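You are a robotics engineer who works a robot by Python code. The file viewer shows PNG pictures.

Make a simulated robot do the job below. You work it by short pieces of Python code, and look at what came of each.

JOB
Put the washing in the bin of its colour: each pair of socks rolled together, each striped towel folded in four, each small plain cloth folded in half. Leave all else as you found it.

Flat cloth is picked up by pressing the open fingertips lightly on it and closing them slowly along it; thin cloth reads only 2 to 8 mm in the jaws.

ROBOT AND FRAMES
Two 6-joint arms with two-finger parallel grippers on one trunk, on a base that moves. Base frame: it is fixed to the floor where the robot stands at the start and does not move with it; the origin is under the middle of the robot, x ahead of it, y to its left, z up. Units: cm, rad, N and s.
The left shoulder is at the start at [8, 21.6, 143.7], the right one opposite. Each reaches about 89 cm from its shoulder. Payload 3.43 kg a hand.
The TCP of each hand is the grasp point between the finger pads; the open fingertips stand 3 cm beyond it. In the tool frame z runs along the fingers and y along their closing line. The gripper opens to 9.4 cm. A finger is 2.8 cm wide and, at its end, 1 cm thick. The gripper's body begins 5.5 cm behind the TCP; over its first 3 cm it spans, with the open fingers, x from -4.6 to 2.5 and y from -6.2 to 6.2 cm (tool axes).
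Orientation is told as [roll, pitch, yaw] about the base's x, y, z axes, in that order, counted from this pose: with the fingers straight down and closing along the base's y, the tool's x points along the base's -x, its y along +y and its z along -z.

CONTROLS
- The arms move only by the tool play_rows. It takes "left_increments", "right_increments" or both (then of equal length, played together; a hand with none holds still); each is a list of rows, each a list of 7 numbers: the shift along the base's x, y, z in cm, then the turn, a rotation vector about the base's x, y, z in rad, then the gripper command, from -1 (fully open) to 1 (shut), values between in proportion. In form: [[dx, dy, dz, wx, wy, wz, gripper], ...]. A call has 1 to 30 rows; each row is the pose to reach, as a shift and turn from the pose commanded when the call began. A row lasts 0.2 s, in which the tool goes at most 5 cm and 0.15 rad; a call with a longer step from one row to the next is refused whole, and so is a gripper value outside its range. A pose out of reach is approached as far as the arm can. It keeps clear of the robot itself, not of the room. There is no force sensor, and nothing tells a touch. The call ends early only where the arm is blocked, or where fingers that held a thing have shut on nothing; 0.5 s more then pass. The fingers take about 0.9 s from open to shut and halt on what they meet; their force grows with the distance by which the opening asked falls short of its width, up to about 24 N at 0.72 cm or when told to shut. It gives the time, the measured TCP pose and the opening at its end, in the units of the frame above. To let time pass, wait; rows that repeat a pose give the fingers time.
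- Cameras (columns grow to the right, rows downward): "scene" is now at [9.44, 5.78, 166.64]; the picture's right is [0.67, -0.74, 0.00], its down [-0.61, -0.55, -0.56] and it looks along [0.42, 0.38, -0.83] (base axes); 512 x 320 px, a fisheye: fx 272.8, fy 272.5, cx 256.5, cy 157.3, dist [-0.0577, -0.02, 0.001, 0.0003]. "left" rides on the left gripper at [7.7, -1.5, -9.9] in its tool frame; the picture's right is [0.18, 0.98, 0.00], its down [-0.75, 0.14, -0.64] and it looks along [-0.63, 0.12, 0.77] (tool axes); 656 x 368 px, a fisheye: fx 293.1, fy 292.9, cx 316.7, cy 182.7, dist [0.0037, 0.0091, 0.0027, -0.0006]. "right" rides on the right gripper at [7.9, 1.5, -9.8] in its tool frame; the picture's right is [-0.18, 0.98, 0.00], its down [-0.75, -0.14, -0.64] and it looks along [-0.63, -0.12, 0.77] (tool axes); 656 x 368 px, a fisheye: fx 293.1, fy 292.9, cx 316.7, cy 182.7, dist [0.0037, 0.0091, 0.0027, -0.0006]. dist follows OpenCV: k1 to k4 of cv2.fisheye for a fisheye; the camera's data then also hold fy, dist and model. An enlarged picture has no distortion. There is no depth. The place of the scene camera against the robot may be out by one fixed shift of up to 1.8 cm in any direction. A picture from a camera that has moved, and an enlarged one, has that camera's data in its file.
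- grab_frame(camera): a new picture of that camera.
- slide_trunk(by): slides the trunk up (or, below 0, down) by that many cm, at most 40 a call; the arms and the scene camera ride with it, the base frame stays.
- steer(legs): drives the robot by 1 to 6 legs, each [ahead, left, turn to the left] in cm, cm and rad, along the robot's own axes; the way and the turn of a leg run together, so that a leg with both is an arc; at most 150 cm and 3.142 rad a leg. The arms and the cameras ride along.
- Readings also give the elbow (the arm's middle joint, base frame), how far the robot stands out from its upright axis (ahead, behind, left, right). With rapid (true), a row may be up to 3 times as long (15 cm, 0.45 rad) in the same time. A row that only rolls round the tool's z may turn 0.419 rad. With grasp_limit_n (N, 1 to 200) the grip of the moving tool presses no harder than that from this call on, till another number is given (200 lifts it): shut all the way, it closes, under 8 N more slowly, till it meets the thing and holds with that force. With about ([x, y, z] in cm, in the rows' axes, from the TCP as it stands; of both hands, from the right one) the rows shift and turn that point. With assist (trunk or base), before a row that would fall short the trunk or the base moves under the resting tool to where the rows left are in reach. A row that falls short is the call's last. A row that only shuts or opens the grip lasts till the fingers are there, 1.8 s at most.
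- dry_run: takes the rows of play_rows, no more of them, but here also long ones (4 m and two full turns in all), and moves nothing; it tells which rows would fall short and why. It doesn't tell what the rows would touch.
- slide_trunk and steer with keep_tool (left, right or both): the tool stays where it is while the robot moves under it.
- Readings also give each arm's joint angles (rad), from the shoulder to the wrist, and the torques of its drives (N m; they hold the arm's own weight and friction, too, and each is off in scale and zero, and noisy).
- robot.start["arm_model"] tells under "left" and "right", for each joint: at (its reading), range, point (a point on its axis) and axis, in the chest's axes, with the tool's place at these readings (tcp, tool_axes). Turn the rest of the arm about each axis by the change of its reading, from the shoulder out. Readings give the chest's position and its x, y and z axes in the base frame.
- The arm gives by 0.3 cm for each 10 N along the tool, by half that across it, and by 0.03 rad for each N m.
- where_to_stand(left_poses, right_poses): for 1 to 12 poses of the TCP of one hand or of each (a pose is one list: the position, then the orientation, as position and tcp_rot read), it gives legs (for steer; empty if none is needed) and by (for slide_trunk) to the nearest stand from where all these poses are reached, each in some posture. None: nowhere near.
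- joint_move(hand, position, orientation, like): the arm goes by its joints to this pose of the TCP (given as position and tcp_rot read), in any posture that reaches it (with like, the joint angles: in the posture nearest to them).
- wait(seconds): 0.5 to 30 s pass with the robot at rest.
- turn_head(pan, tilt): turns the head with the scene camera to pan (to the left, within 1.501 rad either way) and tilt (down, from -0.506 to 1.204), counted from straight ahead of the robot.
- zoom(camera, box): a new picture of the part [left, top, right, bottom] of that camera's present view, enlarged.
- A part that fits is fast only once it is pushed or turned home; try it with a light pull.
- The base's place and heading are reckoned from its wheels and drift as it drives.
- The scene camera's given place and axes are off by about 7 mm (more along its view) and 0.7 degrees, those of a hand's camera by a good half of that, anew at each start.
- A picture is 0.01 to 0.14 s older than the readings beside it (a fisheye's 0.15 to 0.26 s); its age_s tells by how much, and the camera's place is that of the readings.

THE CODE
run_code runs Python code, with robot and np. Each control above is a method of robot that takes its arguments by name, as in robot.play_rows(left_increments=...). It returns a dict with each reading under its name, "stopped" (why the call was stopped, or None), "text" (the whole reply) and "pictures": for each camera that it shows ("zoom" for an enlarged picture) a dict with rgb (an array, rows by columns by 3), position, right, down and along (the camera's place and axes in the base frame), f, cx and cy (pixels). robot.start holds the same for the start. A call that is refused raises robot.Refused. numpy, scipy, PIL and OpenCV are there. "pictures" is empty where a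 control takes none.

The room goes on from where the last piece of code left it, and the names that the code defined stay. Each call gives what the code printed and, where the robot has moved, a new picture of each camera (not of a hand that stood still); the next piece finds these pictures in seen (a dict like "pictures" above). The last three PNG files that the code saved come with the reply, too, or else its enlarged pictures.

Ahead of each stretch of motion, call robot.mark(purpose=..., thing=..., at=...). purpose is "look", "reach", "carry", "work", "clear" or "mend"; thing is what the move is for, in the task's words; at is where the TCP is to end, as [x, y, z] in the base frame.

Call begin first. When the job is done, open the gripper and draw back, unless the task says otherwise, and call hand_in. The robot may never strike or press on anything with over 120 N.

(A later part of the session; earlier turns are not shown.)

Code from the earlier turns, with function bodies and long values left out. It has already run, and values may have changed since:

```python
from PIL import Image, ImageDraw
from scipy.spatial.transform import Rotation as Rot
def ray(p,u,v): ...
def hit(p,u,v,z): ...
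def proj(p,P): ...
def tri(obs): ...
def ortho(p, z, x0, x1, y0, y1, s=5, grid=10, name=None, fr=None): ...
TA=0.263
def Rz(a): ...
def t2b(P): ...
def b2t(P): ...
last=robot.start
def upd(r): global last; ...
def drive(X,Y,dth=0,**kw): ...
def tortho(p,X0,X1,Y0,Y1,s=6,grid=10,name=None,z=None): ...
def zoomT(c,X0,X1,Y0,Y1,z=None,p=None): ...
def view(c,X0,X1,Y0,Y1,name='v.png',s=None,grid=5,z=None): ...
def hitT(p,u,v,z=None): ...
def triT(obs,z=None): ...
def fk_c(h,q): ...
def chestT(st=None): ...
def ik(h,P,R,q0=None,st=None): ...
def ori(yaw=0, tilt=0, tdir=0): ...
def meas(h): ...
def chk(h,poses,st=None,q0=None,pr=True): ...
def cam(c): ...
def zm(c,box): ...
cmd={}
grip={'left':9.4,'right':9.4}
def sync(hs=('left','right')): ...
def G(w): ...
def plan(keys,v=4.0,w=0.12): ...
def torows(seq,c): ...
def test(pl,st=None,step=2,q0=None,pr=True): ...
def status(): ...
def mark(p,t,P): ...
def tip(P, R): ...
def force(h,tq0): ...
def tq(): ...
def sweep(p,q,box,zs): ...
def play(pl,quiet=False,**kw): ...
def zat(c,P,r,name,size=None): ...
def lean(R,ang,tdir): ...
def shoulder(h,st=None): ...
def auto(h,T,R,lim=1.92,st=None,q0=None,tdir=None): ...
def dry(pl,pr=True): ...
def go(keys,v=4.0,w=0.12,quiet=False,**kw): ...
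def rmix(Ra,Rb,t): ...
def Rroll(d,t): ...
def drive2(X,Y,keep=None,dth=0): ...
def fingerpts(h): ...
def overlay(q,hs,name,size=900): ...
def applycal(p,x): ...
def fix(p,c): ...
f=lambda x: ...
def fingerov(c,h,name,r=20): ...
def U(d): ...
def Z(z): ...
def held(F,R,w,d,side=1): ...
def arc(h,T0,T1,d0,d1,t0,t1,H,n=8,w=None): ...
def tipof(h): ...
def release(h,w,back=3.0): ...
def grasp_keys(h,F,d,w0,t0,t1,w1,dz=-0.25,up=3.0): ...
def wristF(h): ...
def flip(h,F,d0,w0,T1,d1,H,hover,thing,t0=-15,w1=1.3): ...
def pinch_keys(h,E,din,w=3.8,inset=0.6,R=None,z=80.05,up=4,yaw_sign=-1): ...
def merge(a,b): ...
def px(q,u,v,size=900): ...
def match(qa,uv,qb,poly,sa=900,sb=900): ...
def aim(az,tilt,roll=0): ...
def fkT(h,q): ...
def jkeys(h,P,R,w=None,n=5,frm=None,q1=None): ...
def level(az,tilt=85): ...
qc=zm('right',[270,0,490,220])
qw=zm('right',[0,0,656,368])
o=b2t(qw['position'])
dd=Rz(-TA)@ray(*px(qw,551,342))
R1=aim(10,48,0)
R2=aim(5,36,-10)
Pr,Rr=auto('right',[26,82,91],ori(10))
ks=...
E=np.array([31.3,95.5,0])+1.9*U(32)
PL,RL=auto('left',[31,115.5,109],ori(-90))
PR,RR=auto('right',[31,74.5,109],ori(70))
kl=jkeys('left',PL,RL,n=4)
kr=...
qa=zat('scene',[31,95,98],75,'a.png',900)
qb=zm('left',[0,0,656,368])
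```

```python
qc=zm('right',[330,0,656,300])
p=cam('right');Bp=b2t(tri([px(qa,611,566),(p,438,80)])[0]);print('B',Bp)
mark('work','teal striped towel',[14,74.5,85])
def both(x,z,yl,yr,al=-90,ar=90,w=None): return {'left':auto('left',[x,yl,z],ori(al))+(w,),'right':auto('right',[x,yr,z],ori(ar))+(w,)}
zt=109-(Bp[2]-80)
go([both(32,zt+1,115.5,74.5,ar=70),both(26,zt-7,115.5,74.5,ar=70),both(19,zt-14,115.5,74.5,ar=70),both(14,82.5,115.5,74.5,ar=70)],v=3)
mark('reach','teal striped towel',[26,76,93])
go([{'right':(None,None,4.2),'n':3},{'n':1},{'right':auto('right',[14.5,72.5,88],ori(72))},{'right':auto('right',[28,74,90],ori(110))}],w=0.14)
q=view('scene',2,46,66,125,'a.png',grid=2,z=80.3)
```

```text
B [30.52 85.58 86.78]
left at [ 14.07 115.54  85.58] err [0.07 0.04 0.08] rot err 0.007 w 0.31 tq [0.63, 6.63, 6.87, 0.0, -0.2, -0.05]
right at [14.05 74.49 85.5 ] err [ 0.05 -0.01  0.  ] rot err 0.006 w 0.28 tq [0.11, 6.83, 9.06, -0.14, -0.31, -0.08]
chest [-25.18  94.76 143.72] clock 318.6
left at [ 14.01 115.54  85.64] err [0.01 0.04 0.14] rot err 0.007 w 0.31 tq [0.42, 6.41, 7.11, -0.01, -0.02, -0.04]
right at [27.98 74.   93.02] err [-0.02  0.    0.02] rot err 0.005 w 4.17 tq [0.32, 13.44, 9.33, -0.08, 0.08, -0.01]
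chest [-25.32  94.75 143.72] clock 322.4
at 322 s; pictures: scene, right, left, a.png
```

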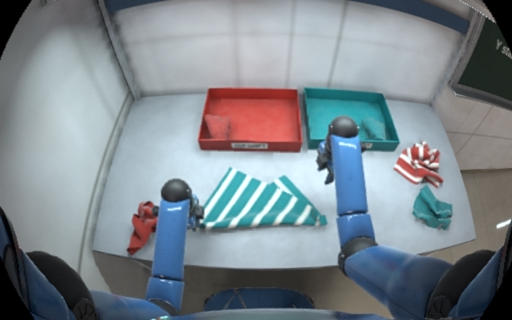

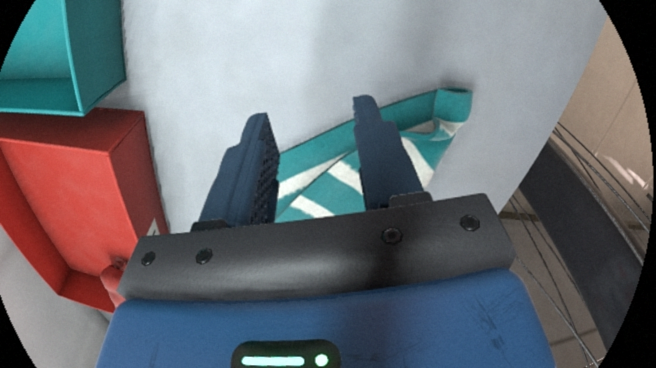

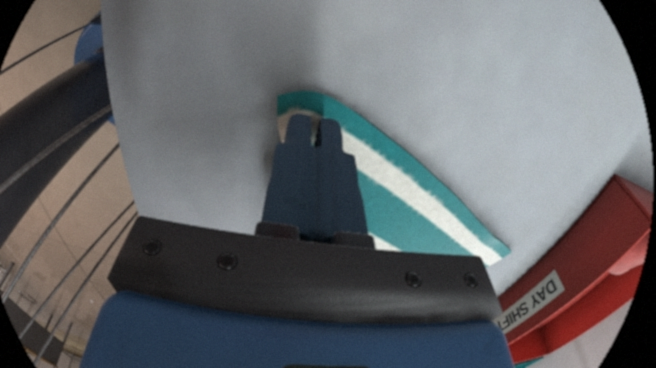

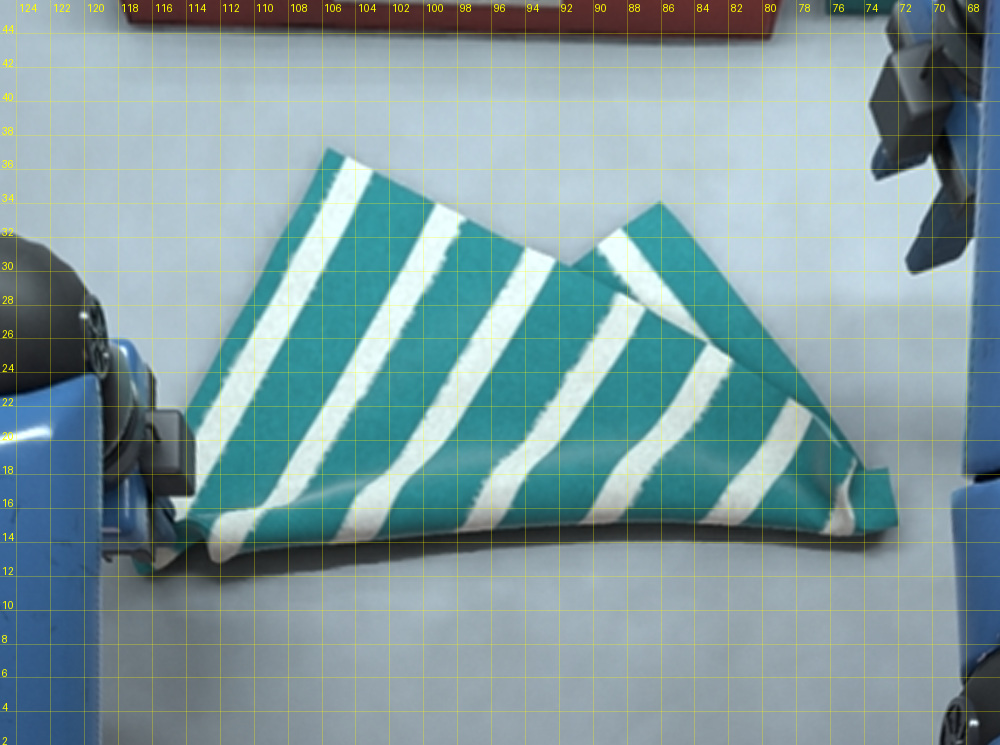

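```python
E=np.array([34.1,86.1,0])+1.8*U(126)
mark('reach','teal striped towel',E+2.5*U(216)+Z(83))
go(pinch_keys('right',E,216,w=3.5,inset=0.55,z=80.1),quiet=True);print('held',last['right_grip_width'])
Image.fromarray(zm('right',[170,20,470,220])['rgb']).save('c.png')
mark('work','teal striped towel',[32,78,116])
ks=[{'left':auto('left',[18,114.5,88],ori(-90)),'right':auto('right',[30,83.5,88],ori(118))},
    {'left':auto('left',[28,113,102],ori(-90)),'right':auto('right',[32,79,102],ori(100))},
    {'left':auto('left',[33,112.5,115],ori(-90)),'right':auto('right',[33,77,115],ori(90))}]
go(ks,v=3.5)
upd(robot.wait(seconds=1.5))
qa=zat('scene',[33,95,102],75,'a.png',900)
qb=zm('right',[0,0,656,368]);Image.fromarray(qb['rgb']).resize((900,900),Image.LANCZOS).save('b.png')
```

```text
held 0.0
left at [ 31.27 112.63 117.63] err [ 0.03 -0.    0.2 ] rot err 0.004 w 0.31 tq [0.86, 12.78, 6.28, 0.12, 0.97, -0.01]
right at [ 31.2  76.8 117.5] err [-0.04 -0.07  0.07] rot err 0.004 w 0.0 tq [0.4, 13.34, 6.79, -0.02, 0.89, -0.08]
chest [-25.26  94.74 143.71] clock 330.4
at 333 s; pictures: scene, right, left, c.png, a.png, b.png
```

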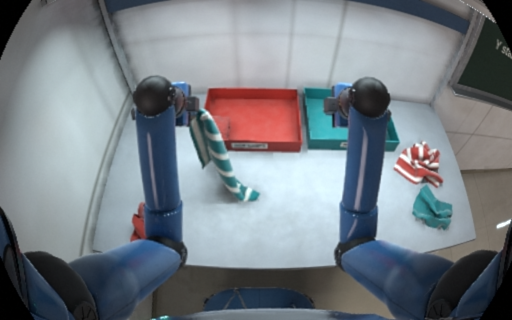

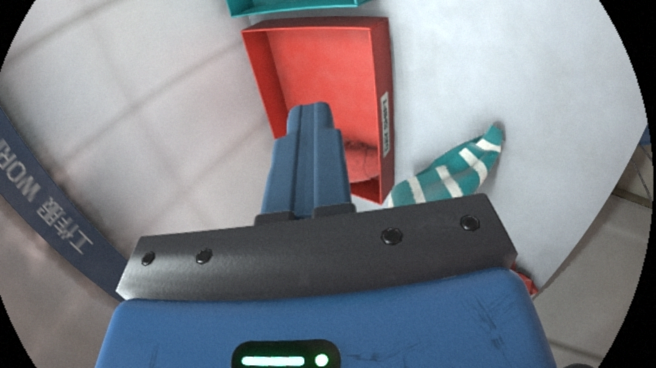

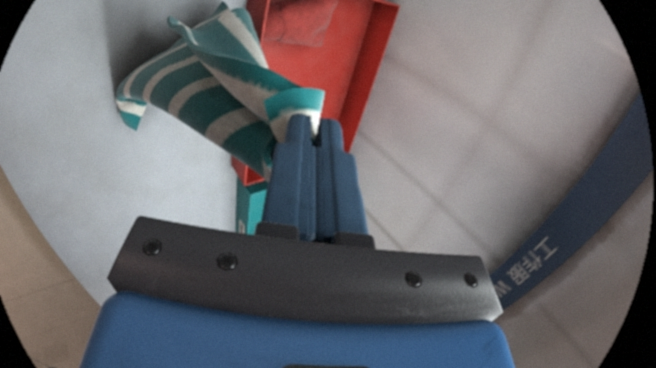

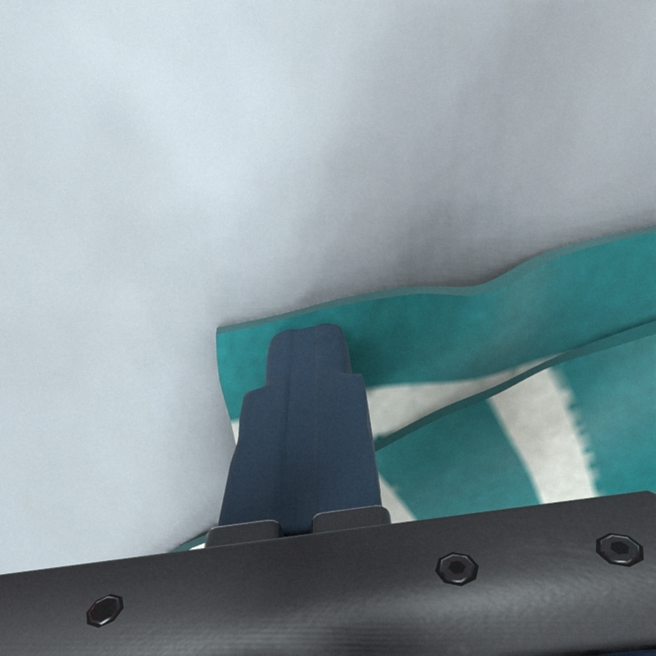

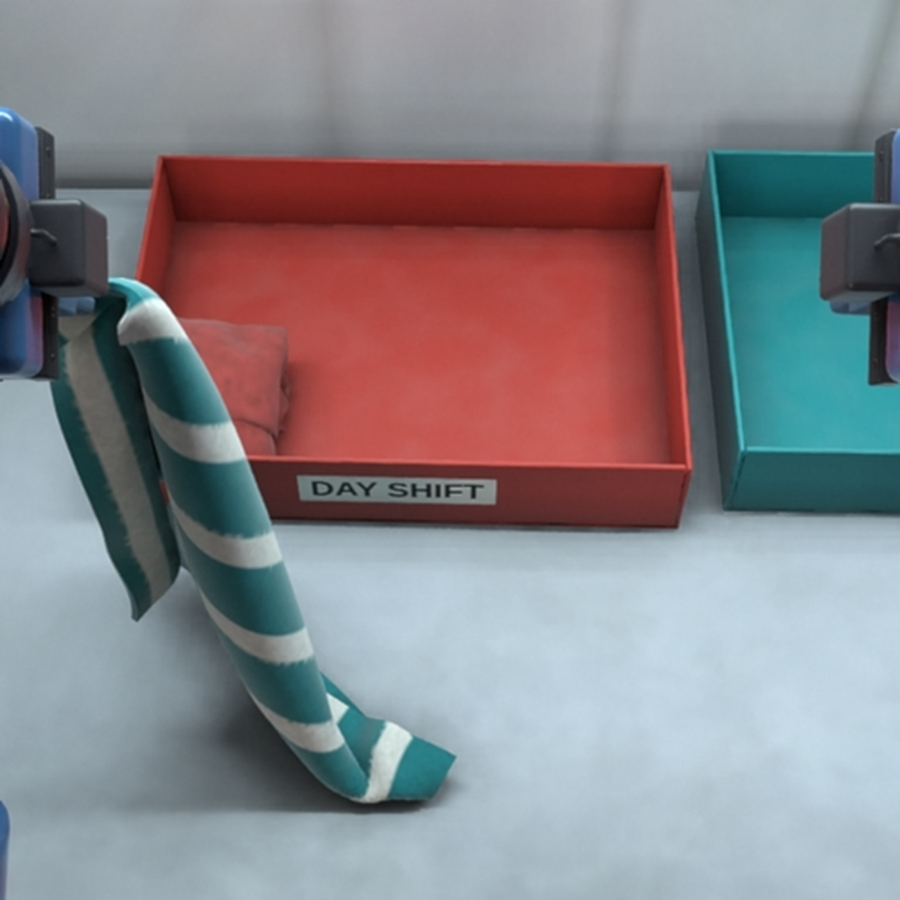

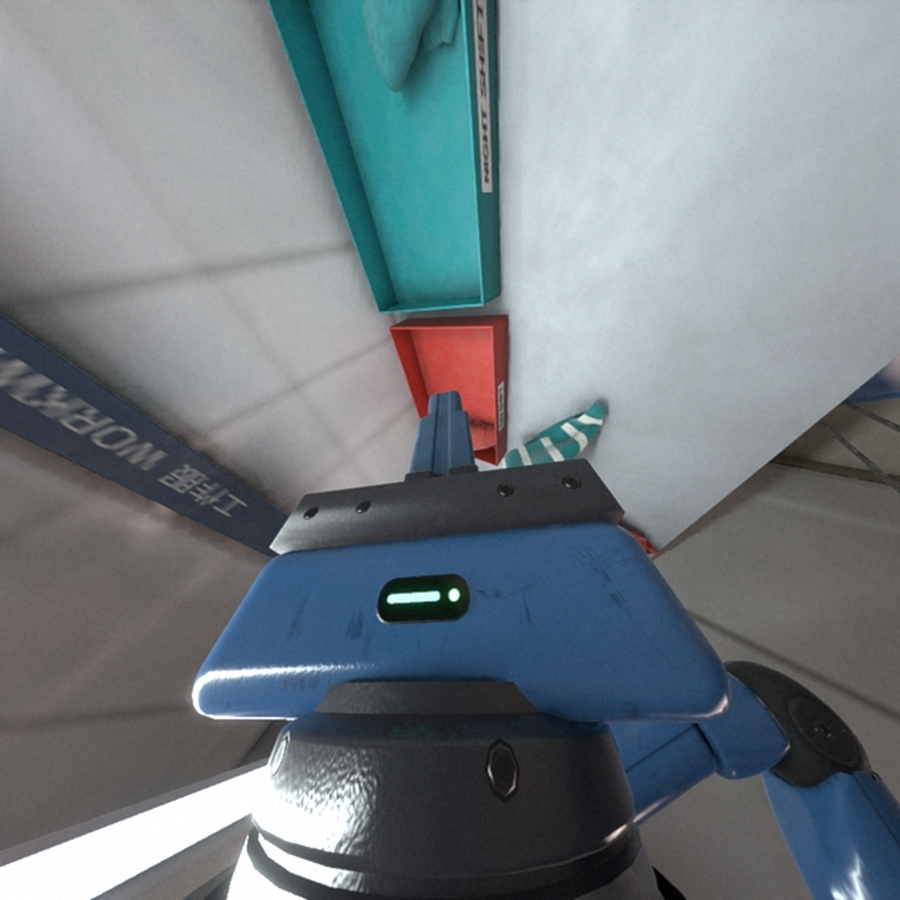

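```python
q=view('scene',10,46,86,125,'a.png',grid=2,z=80.3)
qb=zm('left',[60,0,340,200]);Image.fromarray(qb['rgb']).resize((900,900),Image.LANCZOS).save('b.png')
qc=zm('right',[380,90,530,220]);Image.fromarray(qc['rgb']).resize((900,900),Image.LANCZOS).save('c.png')
```

```text
at 334 s; pictures: a.png, b.png, c.png
```

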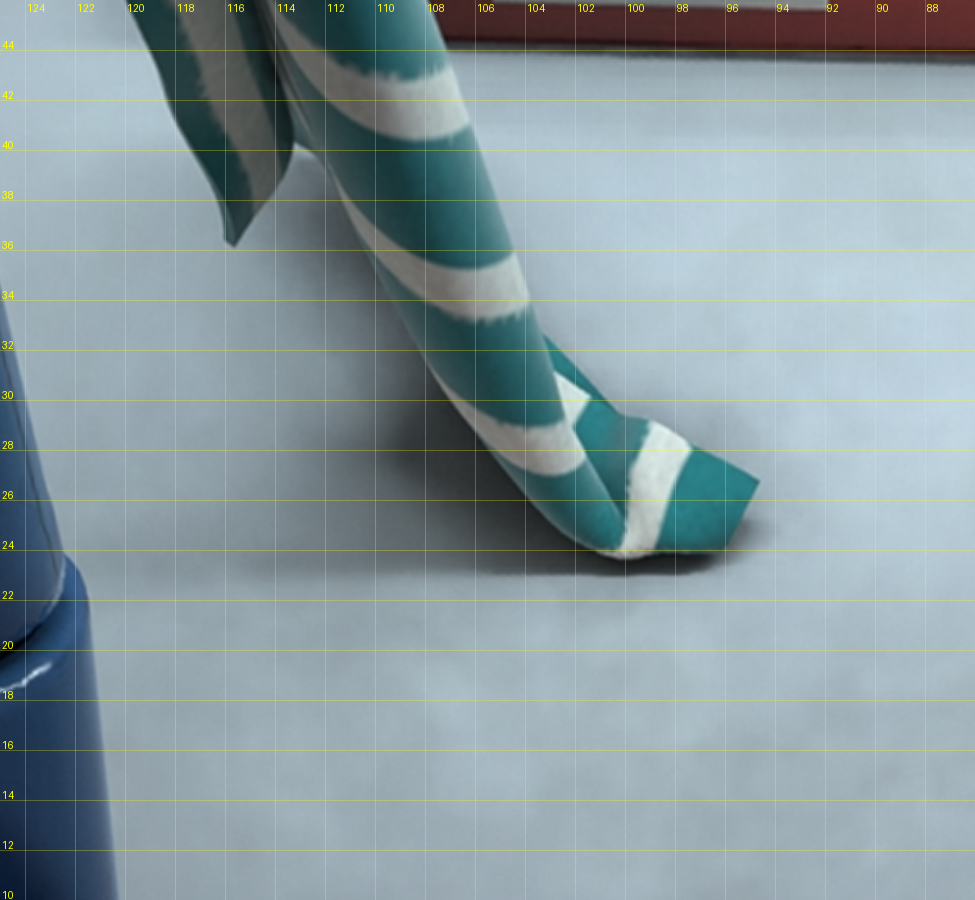

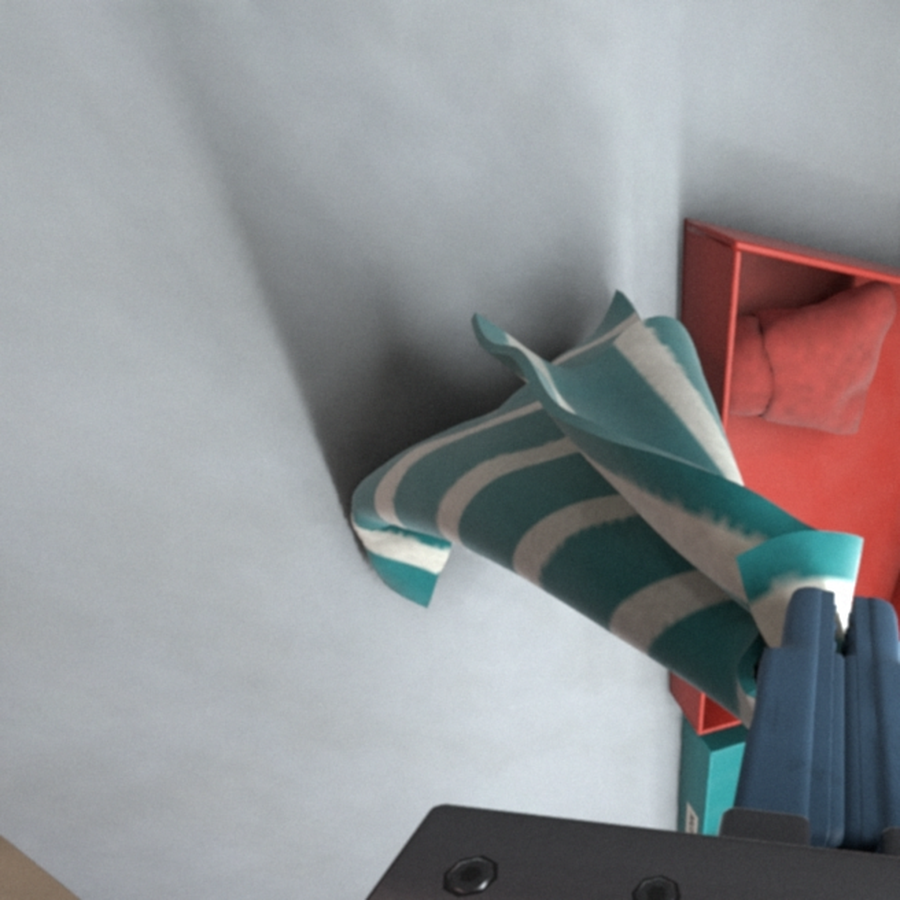

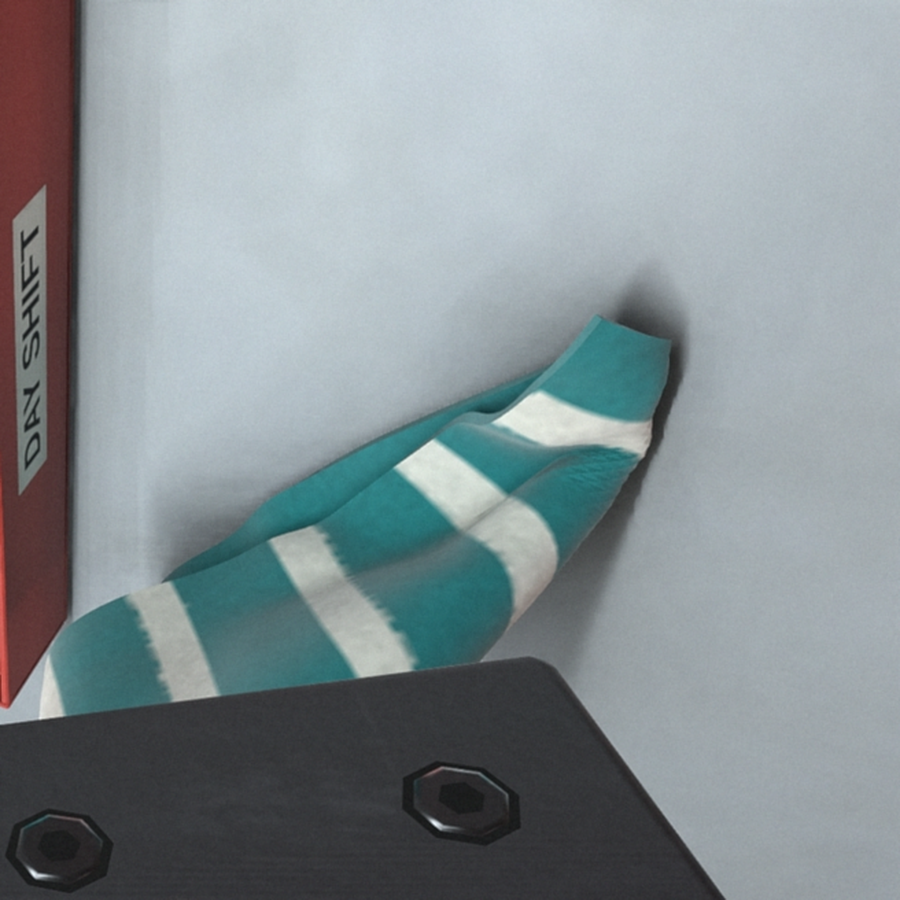

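```python
mark('mend','teal striped towel',[25.4,97,83.3])
R=ori(85);C=np.array([25.5,97.0,80.3])
go([{'right':auto('right',[26,90,97],R)+(7,)},{'right':(tip(C+Z(6),R),R,7)},{'right':(tip(C,R),R),'n':3},{'right':(None,None,0),'n':6},{'n':2}],quiet=True)
print('held',last['right_grip_width'])
if last['right_grip_width']>0.15:
    mark('mend','teal striped towel',[30,73,110])
    go([{'left':auto('left',[32,113,114],ori(-90)),'right':auto('right',[27,90,91],ori(85))},
        {'left':auto('left',[32,113.5,111],ori(-90)),'right':auto('right',[30,79,103],ori(85))},both(32,108,114,73,ar=85)],v=3.5)
    upd(robot.wait(seconds=1))
    qa=zat('scene',[31,95,98],75,'a.png',900)
```

```text
held 0.75
left at [ 30.85 114.09 110.86] err [0.07 0.03 0.12] rot err 0.008 w 0.31 tq [0.59, 13.03, 6.63, -0.05, 0.52, -0.05]
right at [ 30.72  72.99 110.82] err [-0.06 -0.01  0.08] rot err 0.007 w 0.73 tq [-0.24, 13.1, 7.88, -0.27, 0.79, -0.03]
chest [-25.26  94.79 143.72] clock 342.5
at 344 s; pictures: scene, right, left, a.png
```

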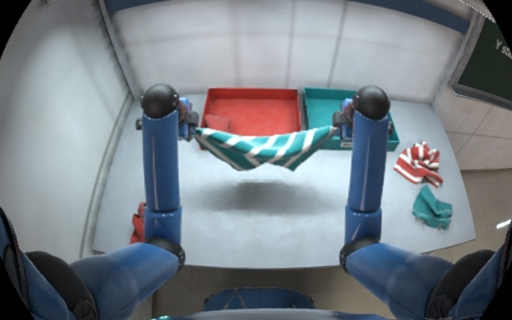

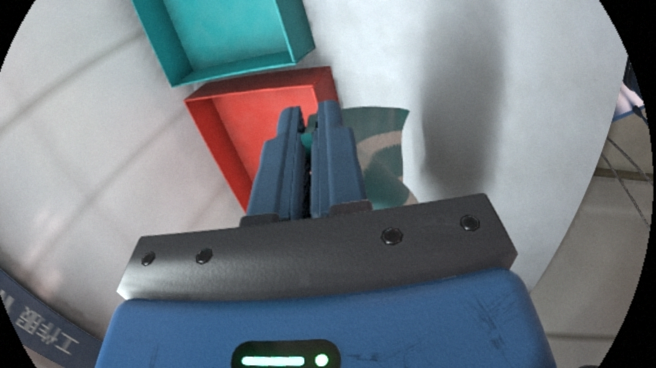

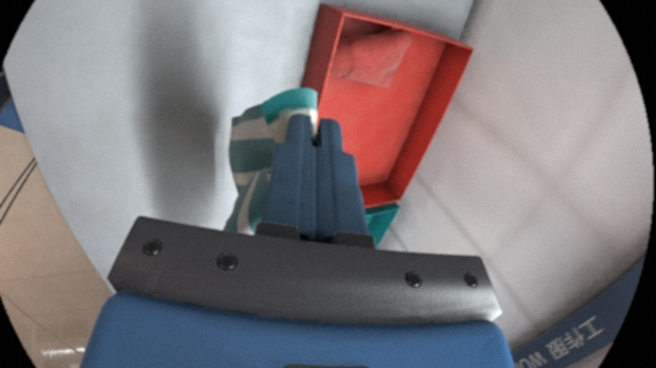

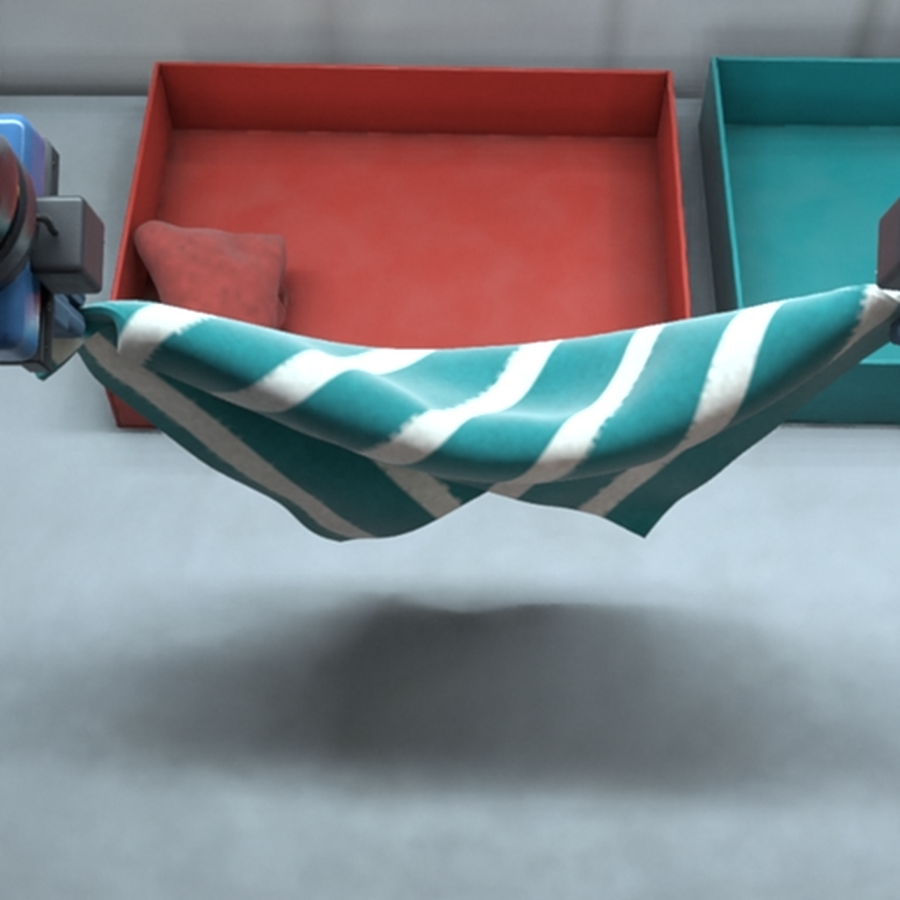

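```python
zt=103
go([both(32,zt,115,72.5,ar=85),both(26,zt-7,115,72.5,ar=85),both(19,zt-14,115,72.5,ar=85),both(14,82.5,115,72.5,ar=85)],v=3,quiet=True)
mark('reach','teal striped towel',[26,76,93])
go([{'right':(None,None,5),'n':3},{'n':1},{'right':auto('right',[14.5,70.5,88],ori(85))},{'right':auto('right',[28,73,90],ori(112))}],w=0.14)
q=view('scene',2,46,66,125,'a.png',grid=2,z=80.3)
```

```text
left at [ 13.98 115.03  85.64] err [-0.02  0.03  0.14] rot err 0.007 w 0.31 tq [0.44, 6.26, 7.22, -0.01, 0.04, -0.02]
right at [27.98 73.   93.06] err [-0.02 -0.    0.06] rot err 0.005 w 4.93 tq [0.25, 13.54, 9.24, -0.02, 0.07, -0.01]
chest [-25.33  94.74 143.72] clock 352.7
at 353 s; pictures: scene, right, left, a.png
```

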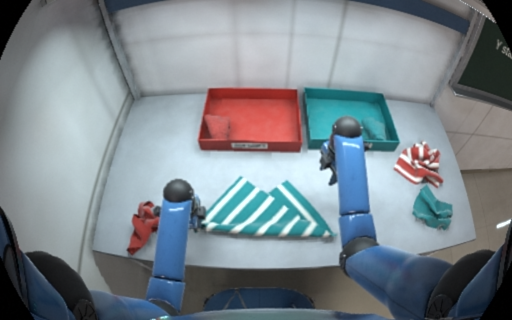

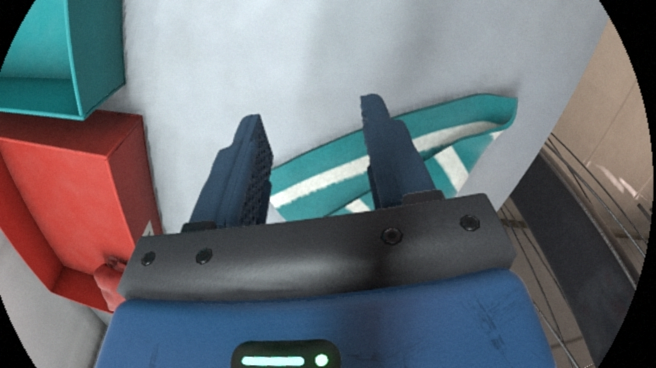

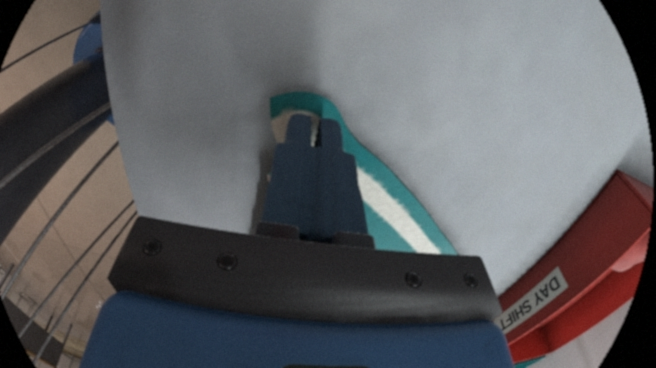

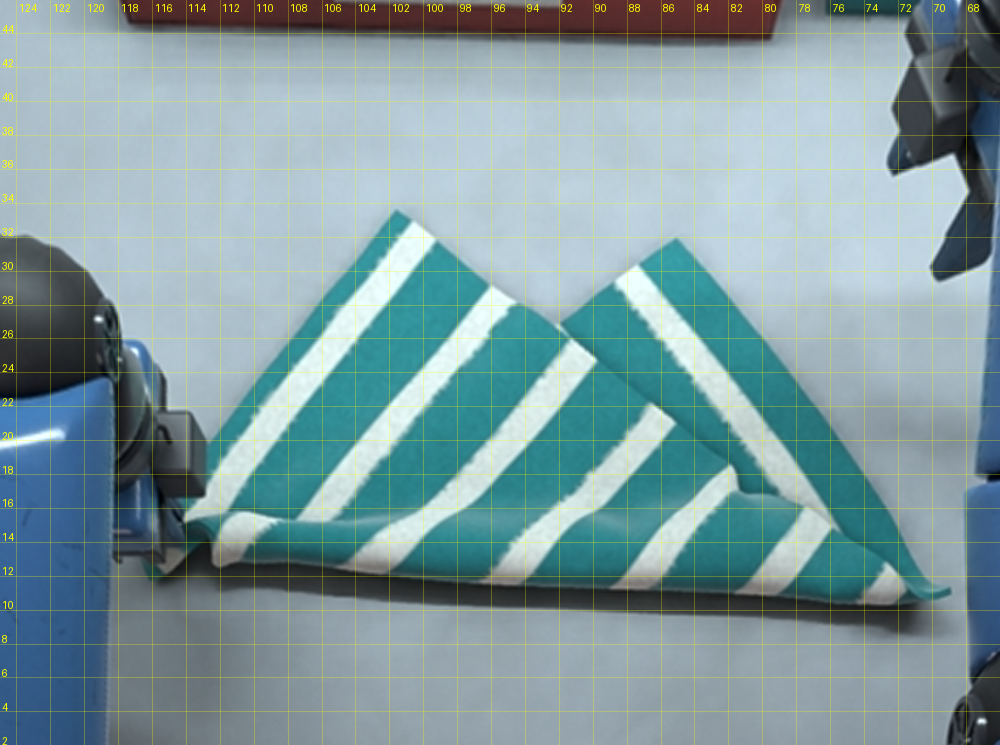

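```python
E=np.array([31.9,85.1,0])+2.0*U(126)
mark('reach','teal striped towel',E+3*U(216)+Z(83))
go(pinch_keys('right',E,216.5,w=5.0,inset=0.6,z=80.0));print('held',last['right_grip_width'])
Image.fromarray(zm('right',[170,20,470,220])['rgb']).save('c.png')
```

```text
left at [ 13.99 115.02  85.62] err [-0.01  0.02  0.12] rot err 0.007 w 0.31 tq [0.5, 6.47, 7.17, -0.02, -0.07, -0.05]
right at [26.69 83.75 83.36] err [0.15 0.13 0.36] rot err 0.008 w 0.48 tq [0.89, 10.1, 5.6, -0.55, -0.41, -0.04]
chest [-25.32  94.81 143.72] clock 357.3
held 0.48
at 357 s; pictures: scene, right, c.png
```

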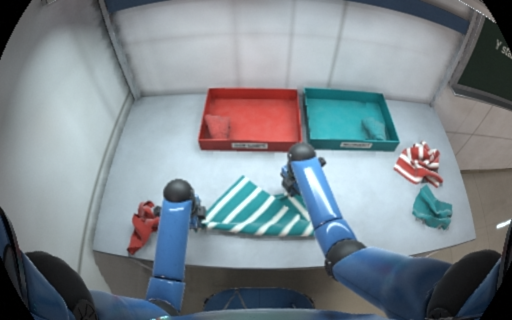

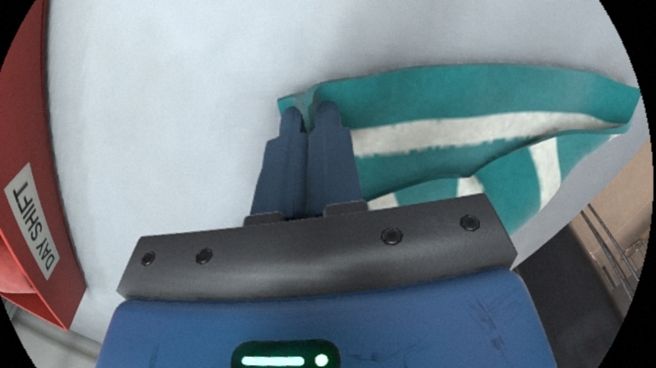

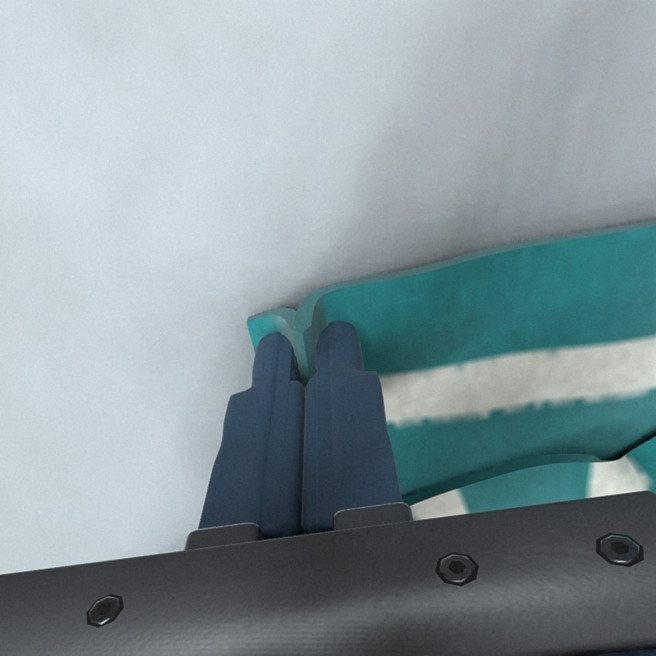

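```python
mark('work','teal striped towel',[32,78,116])
ks=[{'left':auto('left',[18,114.5,88],ori(-90)),'right':auto('right',[28,82.5,88],ori(116))},
    {'left':auto('left',[27,113.5,101],ori(-90)),'right':auto('right',[31,78.7,101],ori(98))},
    {'left':auto('left',[33,112.5,112],ori(-90)),'right':auto('right',[33,77.3,112],ori(90))}]
go(ks,v=3.5)
upd(robot.wait(seconds=1.5))
qa=zat('scene',[33,95,100],75,'a.png',900)
qb=zm('right',[0,0,656,368]);Image.fromarray(qb['rgb']).resize((900,900),Image.LANCZOS).save('b.png')
```

```text
left at [ 31.54 112.57 114.75] err [ 0.04 -0.04  0.15] rot err 0.007 w 0.31 tq [1.06, 12.8, 6.27, -0.04, 0.8, -0.02]
right at [ 31.49  77.11 114.6 ] err [-0.01 -0.07  0.  ] rot err 0.005 w 0.46 tq [0.57, 14.52, 7.5, -0.26, 0.85, -0.06]
chest [-25.22  94.73 143.71] clock 360.0
at 362 s; pictures: scene, right, left, a.png, b.png
```

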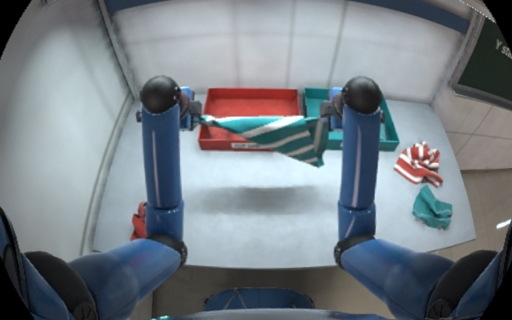

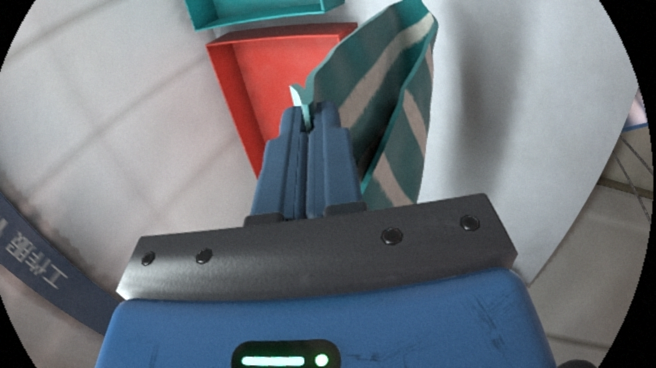

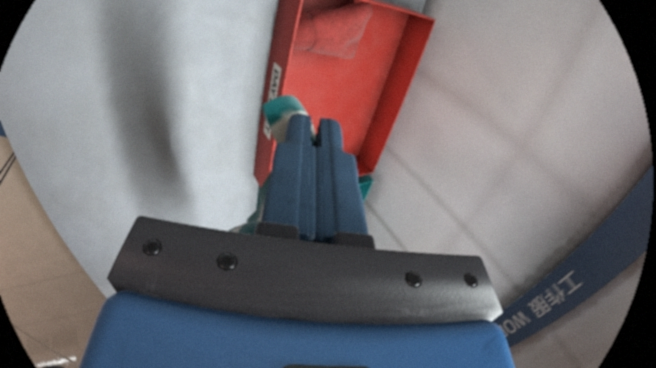

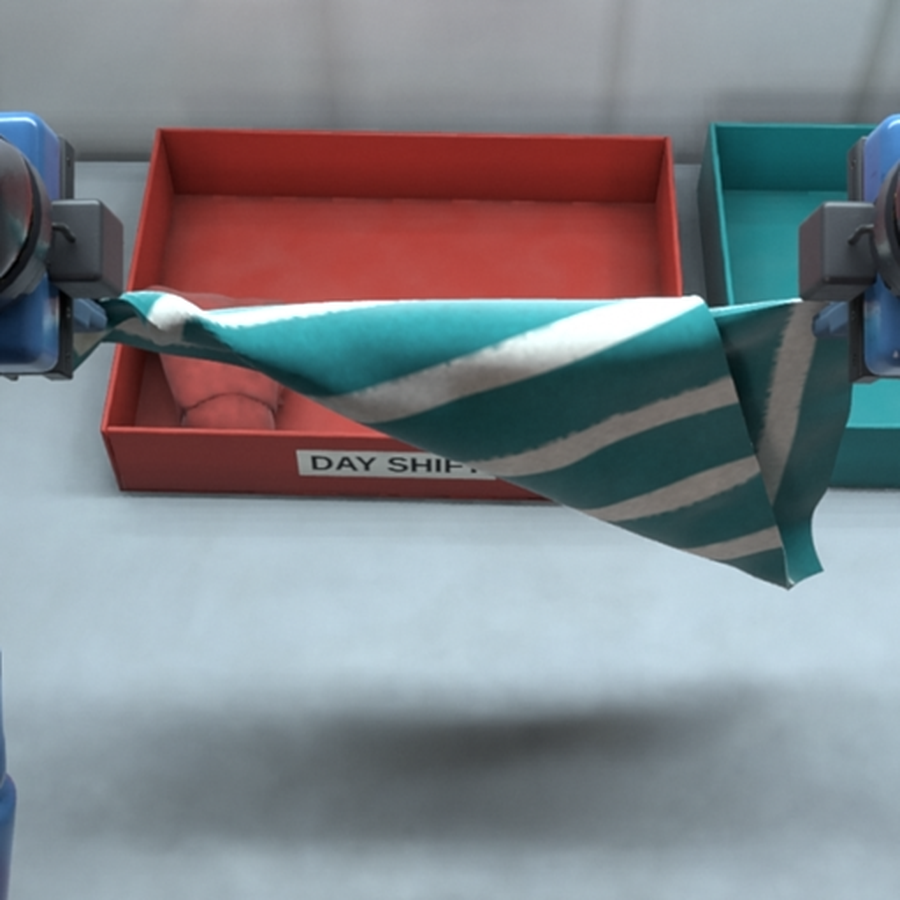

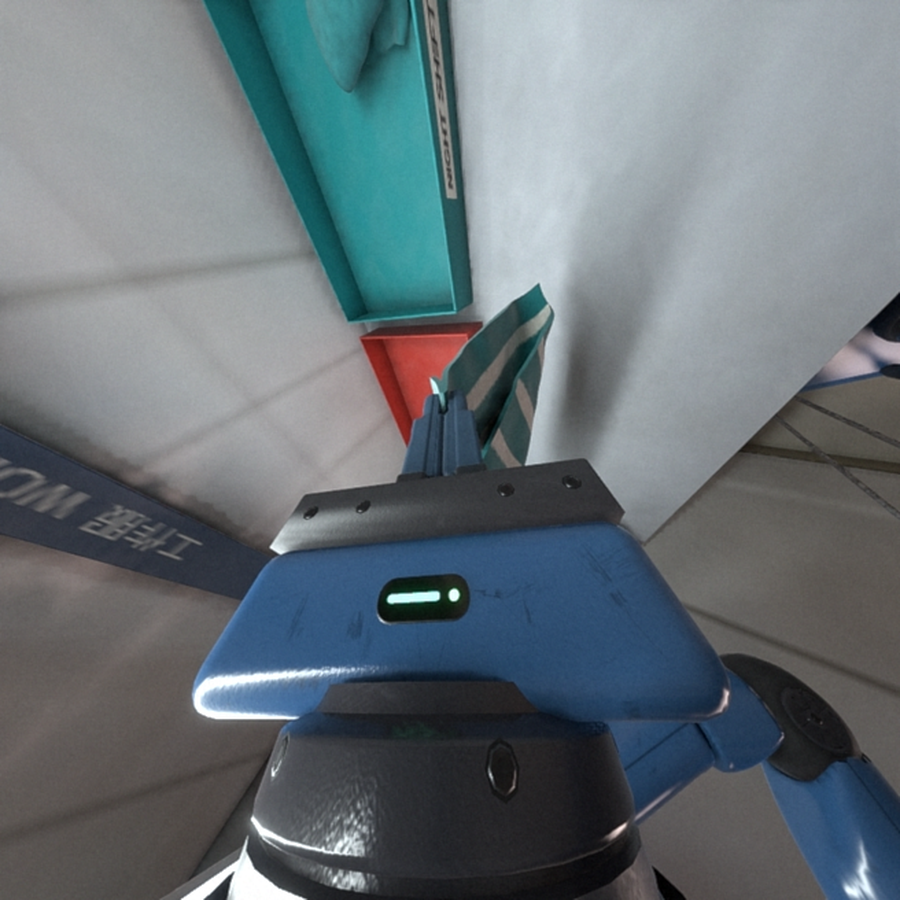

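```python
mark('mend','teal striped towel',[35,87,134])
def slope(a,c=(34,95.5,118),L=35.0,f=0.5):
    v=np.array([0,-np.cos(np.radians(a)),np.sin(np.radians(a))]);c=np.array(c,float);Rx=Rot.from_euler('x',-a*f,degrees=True).as_matrix()
    return {'left':auto('left',c-v*L/2,Rx@ori(-90)),'right':auto('right',c+v*L/2,Rx@ori(90))}
go([slope(20,(33.5,95,114),f=0.3),slope(42,(34,95.5,117),f=0.3),slope(62,(35,96,119),f=0.3)],v=4)
upd(robot.wait(seconds=1.0))
qa=zat('scene',[33,95,110],85,'a.png',900)
qb=zm('right',[0,0,656,368]);Image.fromarray(qb['rgb']).resize((900,900),Image.LANCZOS).save('b.png')
```

```text
left at [ 34.79 105.28 106.49] err [0.07 0.04 0.14] rot err 0.008 w 0.31 tq [1.02, 15.21, 6.68, 0.29, 0.16, -0.04]
right at [ 32.54  88.06 135.95] err [ 0.09  0.03 -0.06] rot err 0.007 w 0.46 tq [0.23, 17.53, 5.89, -0.41, 1.75, -0.04]
chest [-25.14  94.82 143.71] clock 364.9
at 367 s; pictures: scene, right, left, a.png, b.png
```

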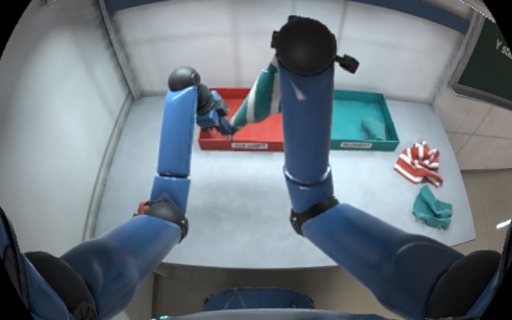

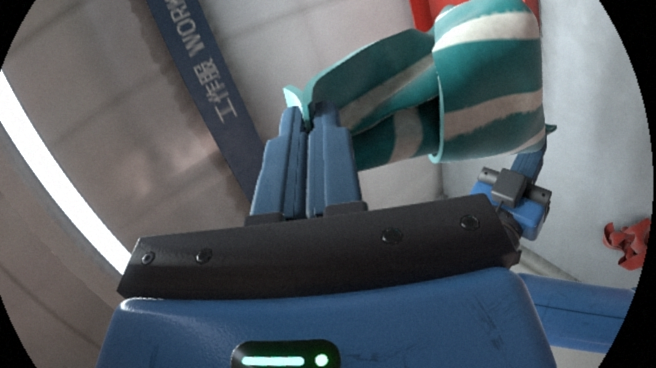

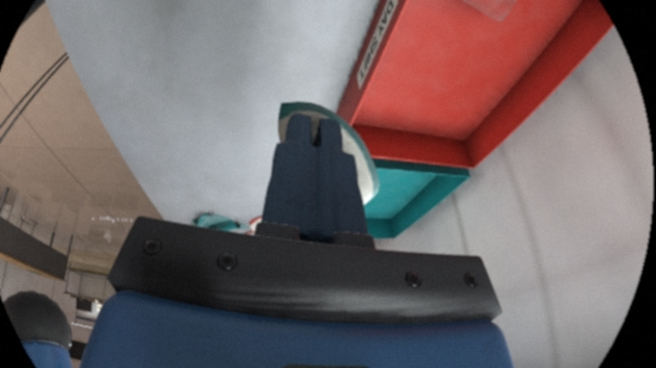

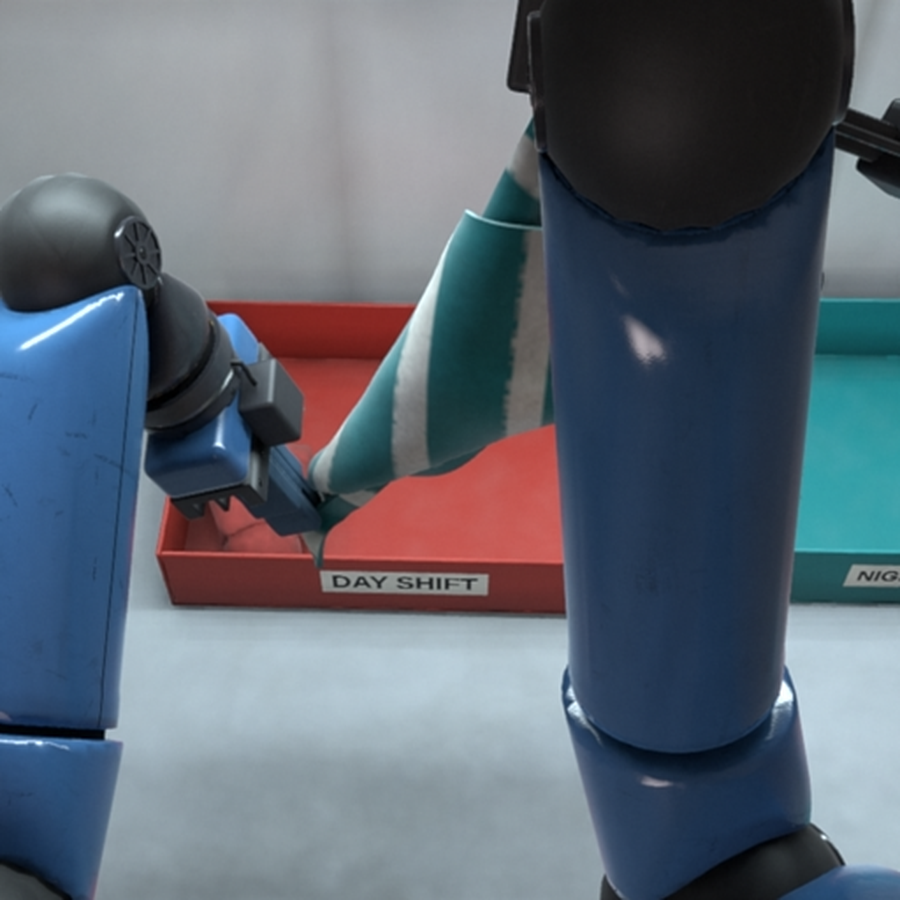

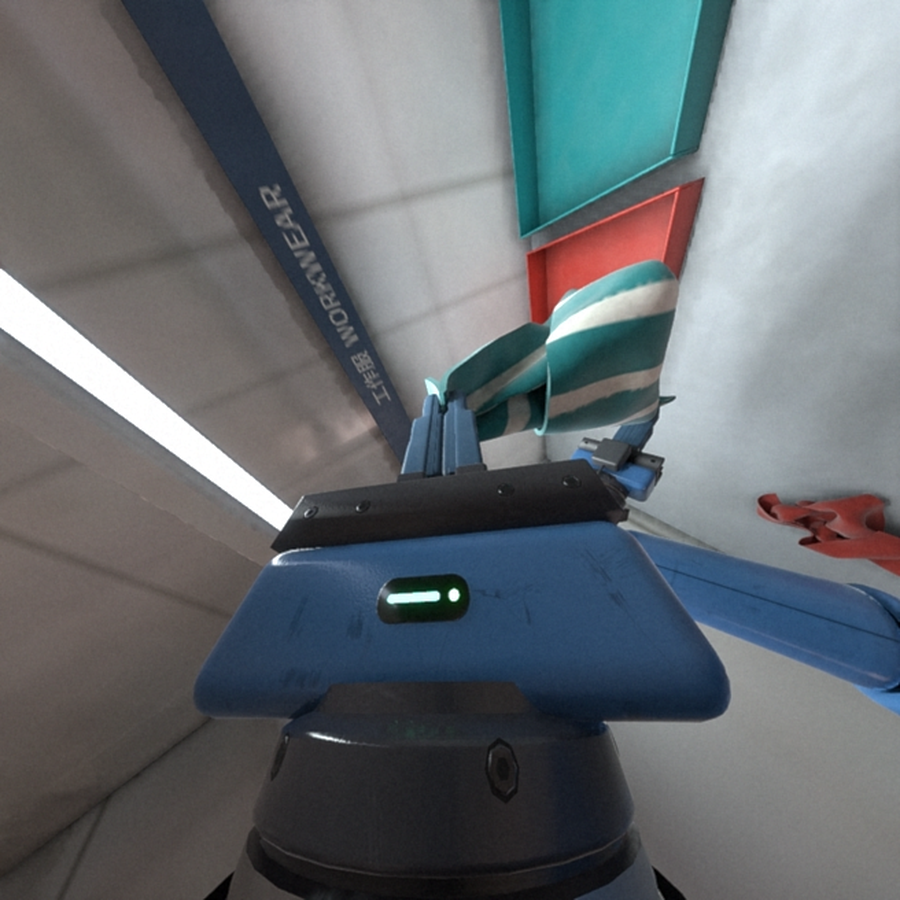

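```python
mark('mend','teal striped towel',[33,78,120])
RLs=lean(ori(-90),48,180);RRs=lean(ori(90),48,180)
def pair(x,z,yl,yr,RL,RR,w=None): return {'left':(tip([x,yl,z],RL),RL,w),'right':(tip([x,yr,z],RR),RR,w)}
go([slope(35,(34.5,95.5,119),f=0.3),pair(34,121,112.3,77.7,RLs,RRs)],v=4,quiet=True)
def shake(offs):
    pl={h:[(cmd[h][0]+np.array(o,float),cmd[h][1],grip[h]) for o in offs] for h in('left','right')}
    r=dry(pl,pr=False)
    if 'every row is in reach' not in r['text']: print(r['text']);raise Exception('no')
    return play(pl,rapid=True)
shake([[0,0,6],[0,0,-7],[0,0,7],[0,0,-7],[0,0,7],[0,0,-7],[0,0,-7]])
upd(robot.wait(seconds=1.0))
qa=zat('scene',[33,95,103],80,'a.png',900)
qb=zm('right',[0,0,656,368]);Image.fromarray(qb['rgb']).resize((900,900),Image.LANCZOS).save('b.png')
```

```text
left at [ 31.61 112.25 116.24] err [-0.16 -0.05  0.23] rot err 0.003 w 0.31 tq [0.59, 11.19, 6.67, -0.1, 0.96, -0.06]
right at [ 31.53  77.66 116.15] err [-0.24 -0.04  0.14] rot err 0.007 w 0.45 tq [0.53, 10.81, 8.4, -0.2, 1.02, -0.15]
chest [-25.14  94.76 143.71] clock 373.5
at 375 s; pictures: scene, right, left, a.png, b.png
```

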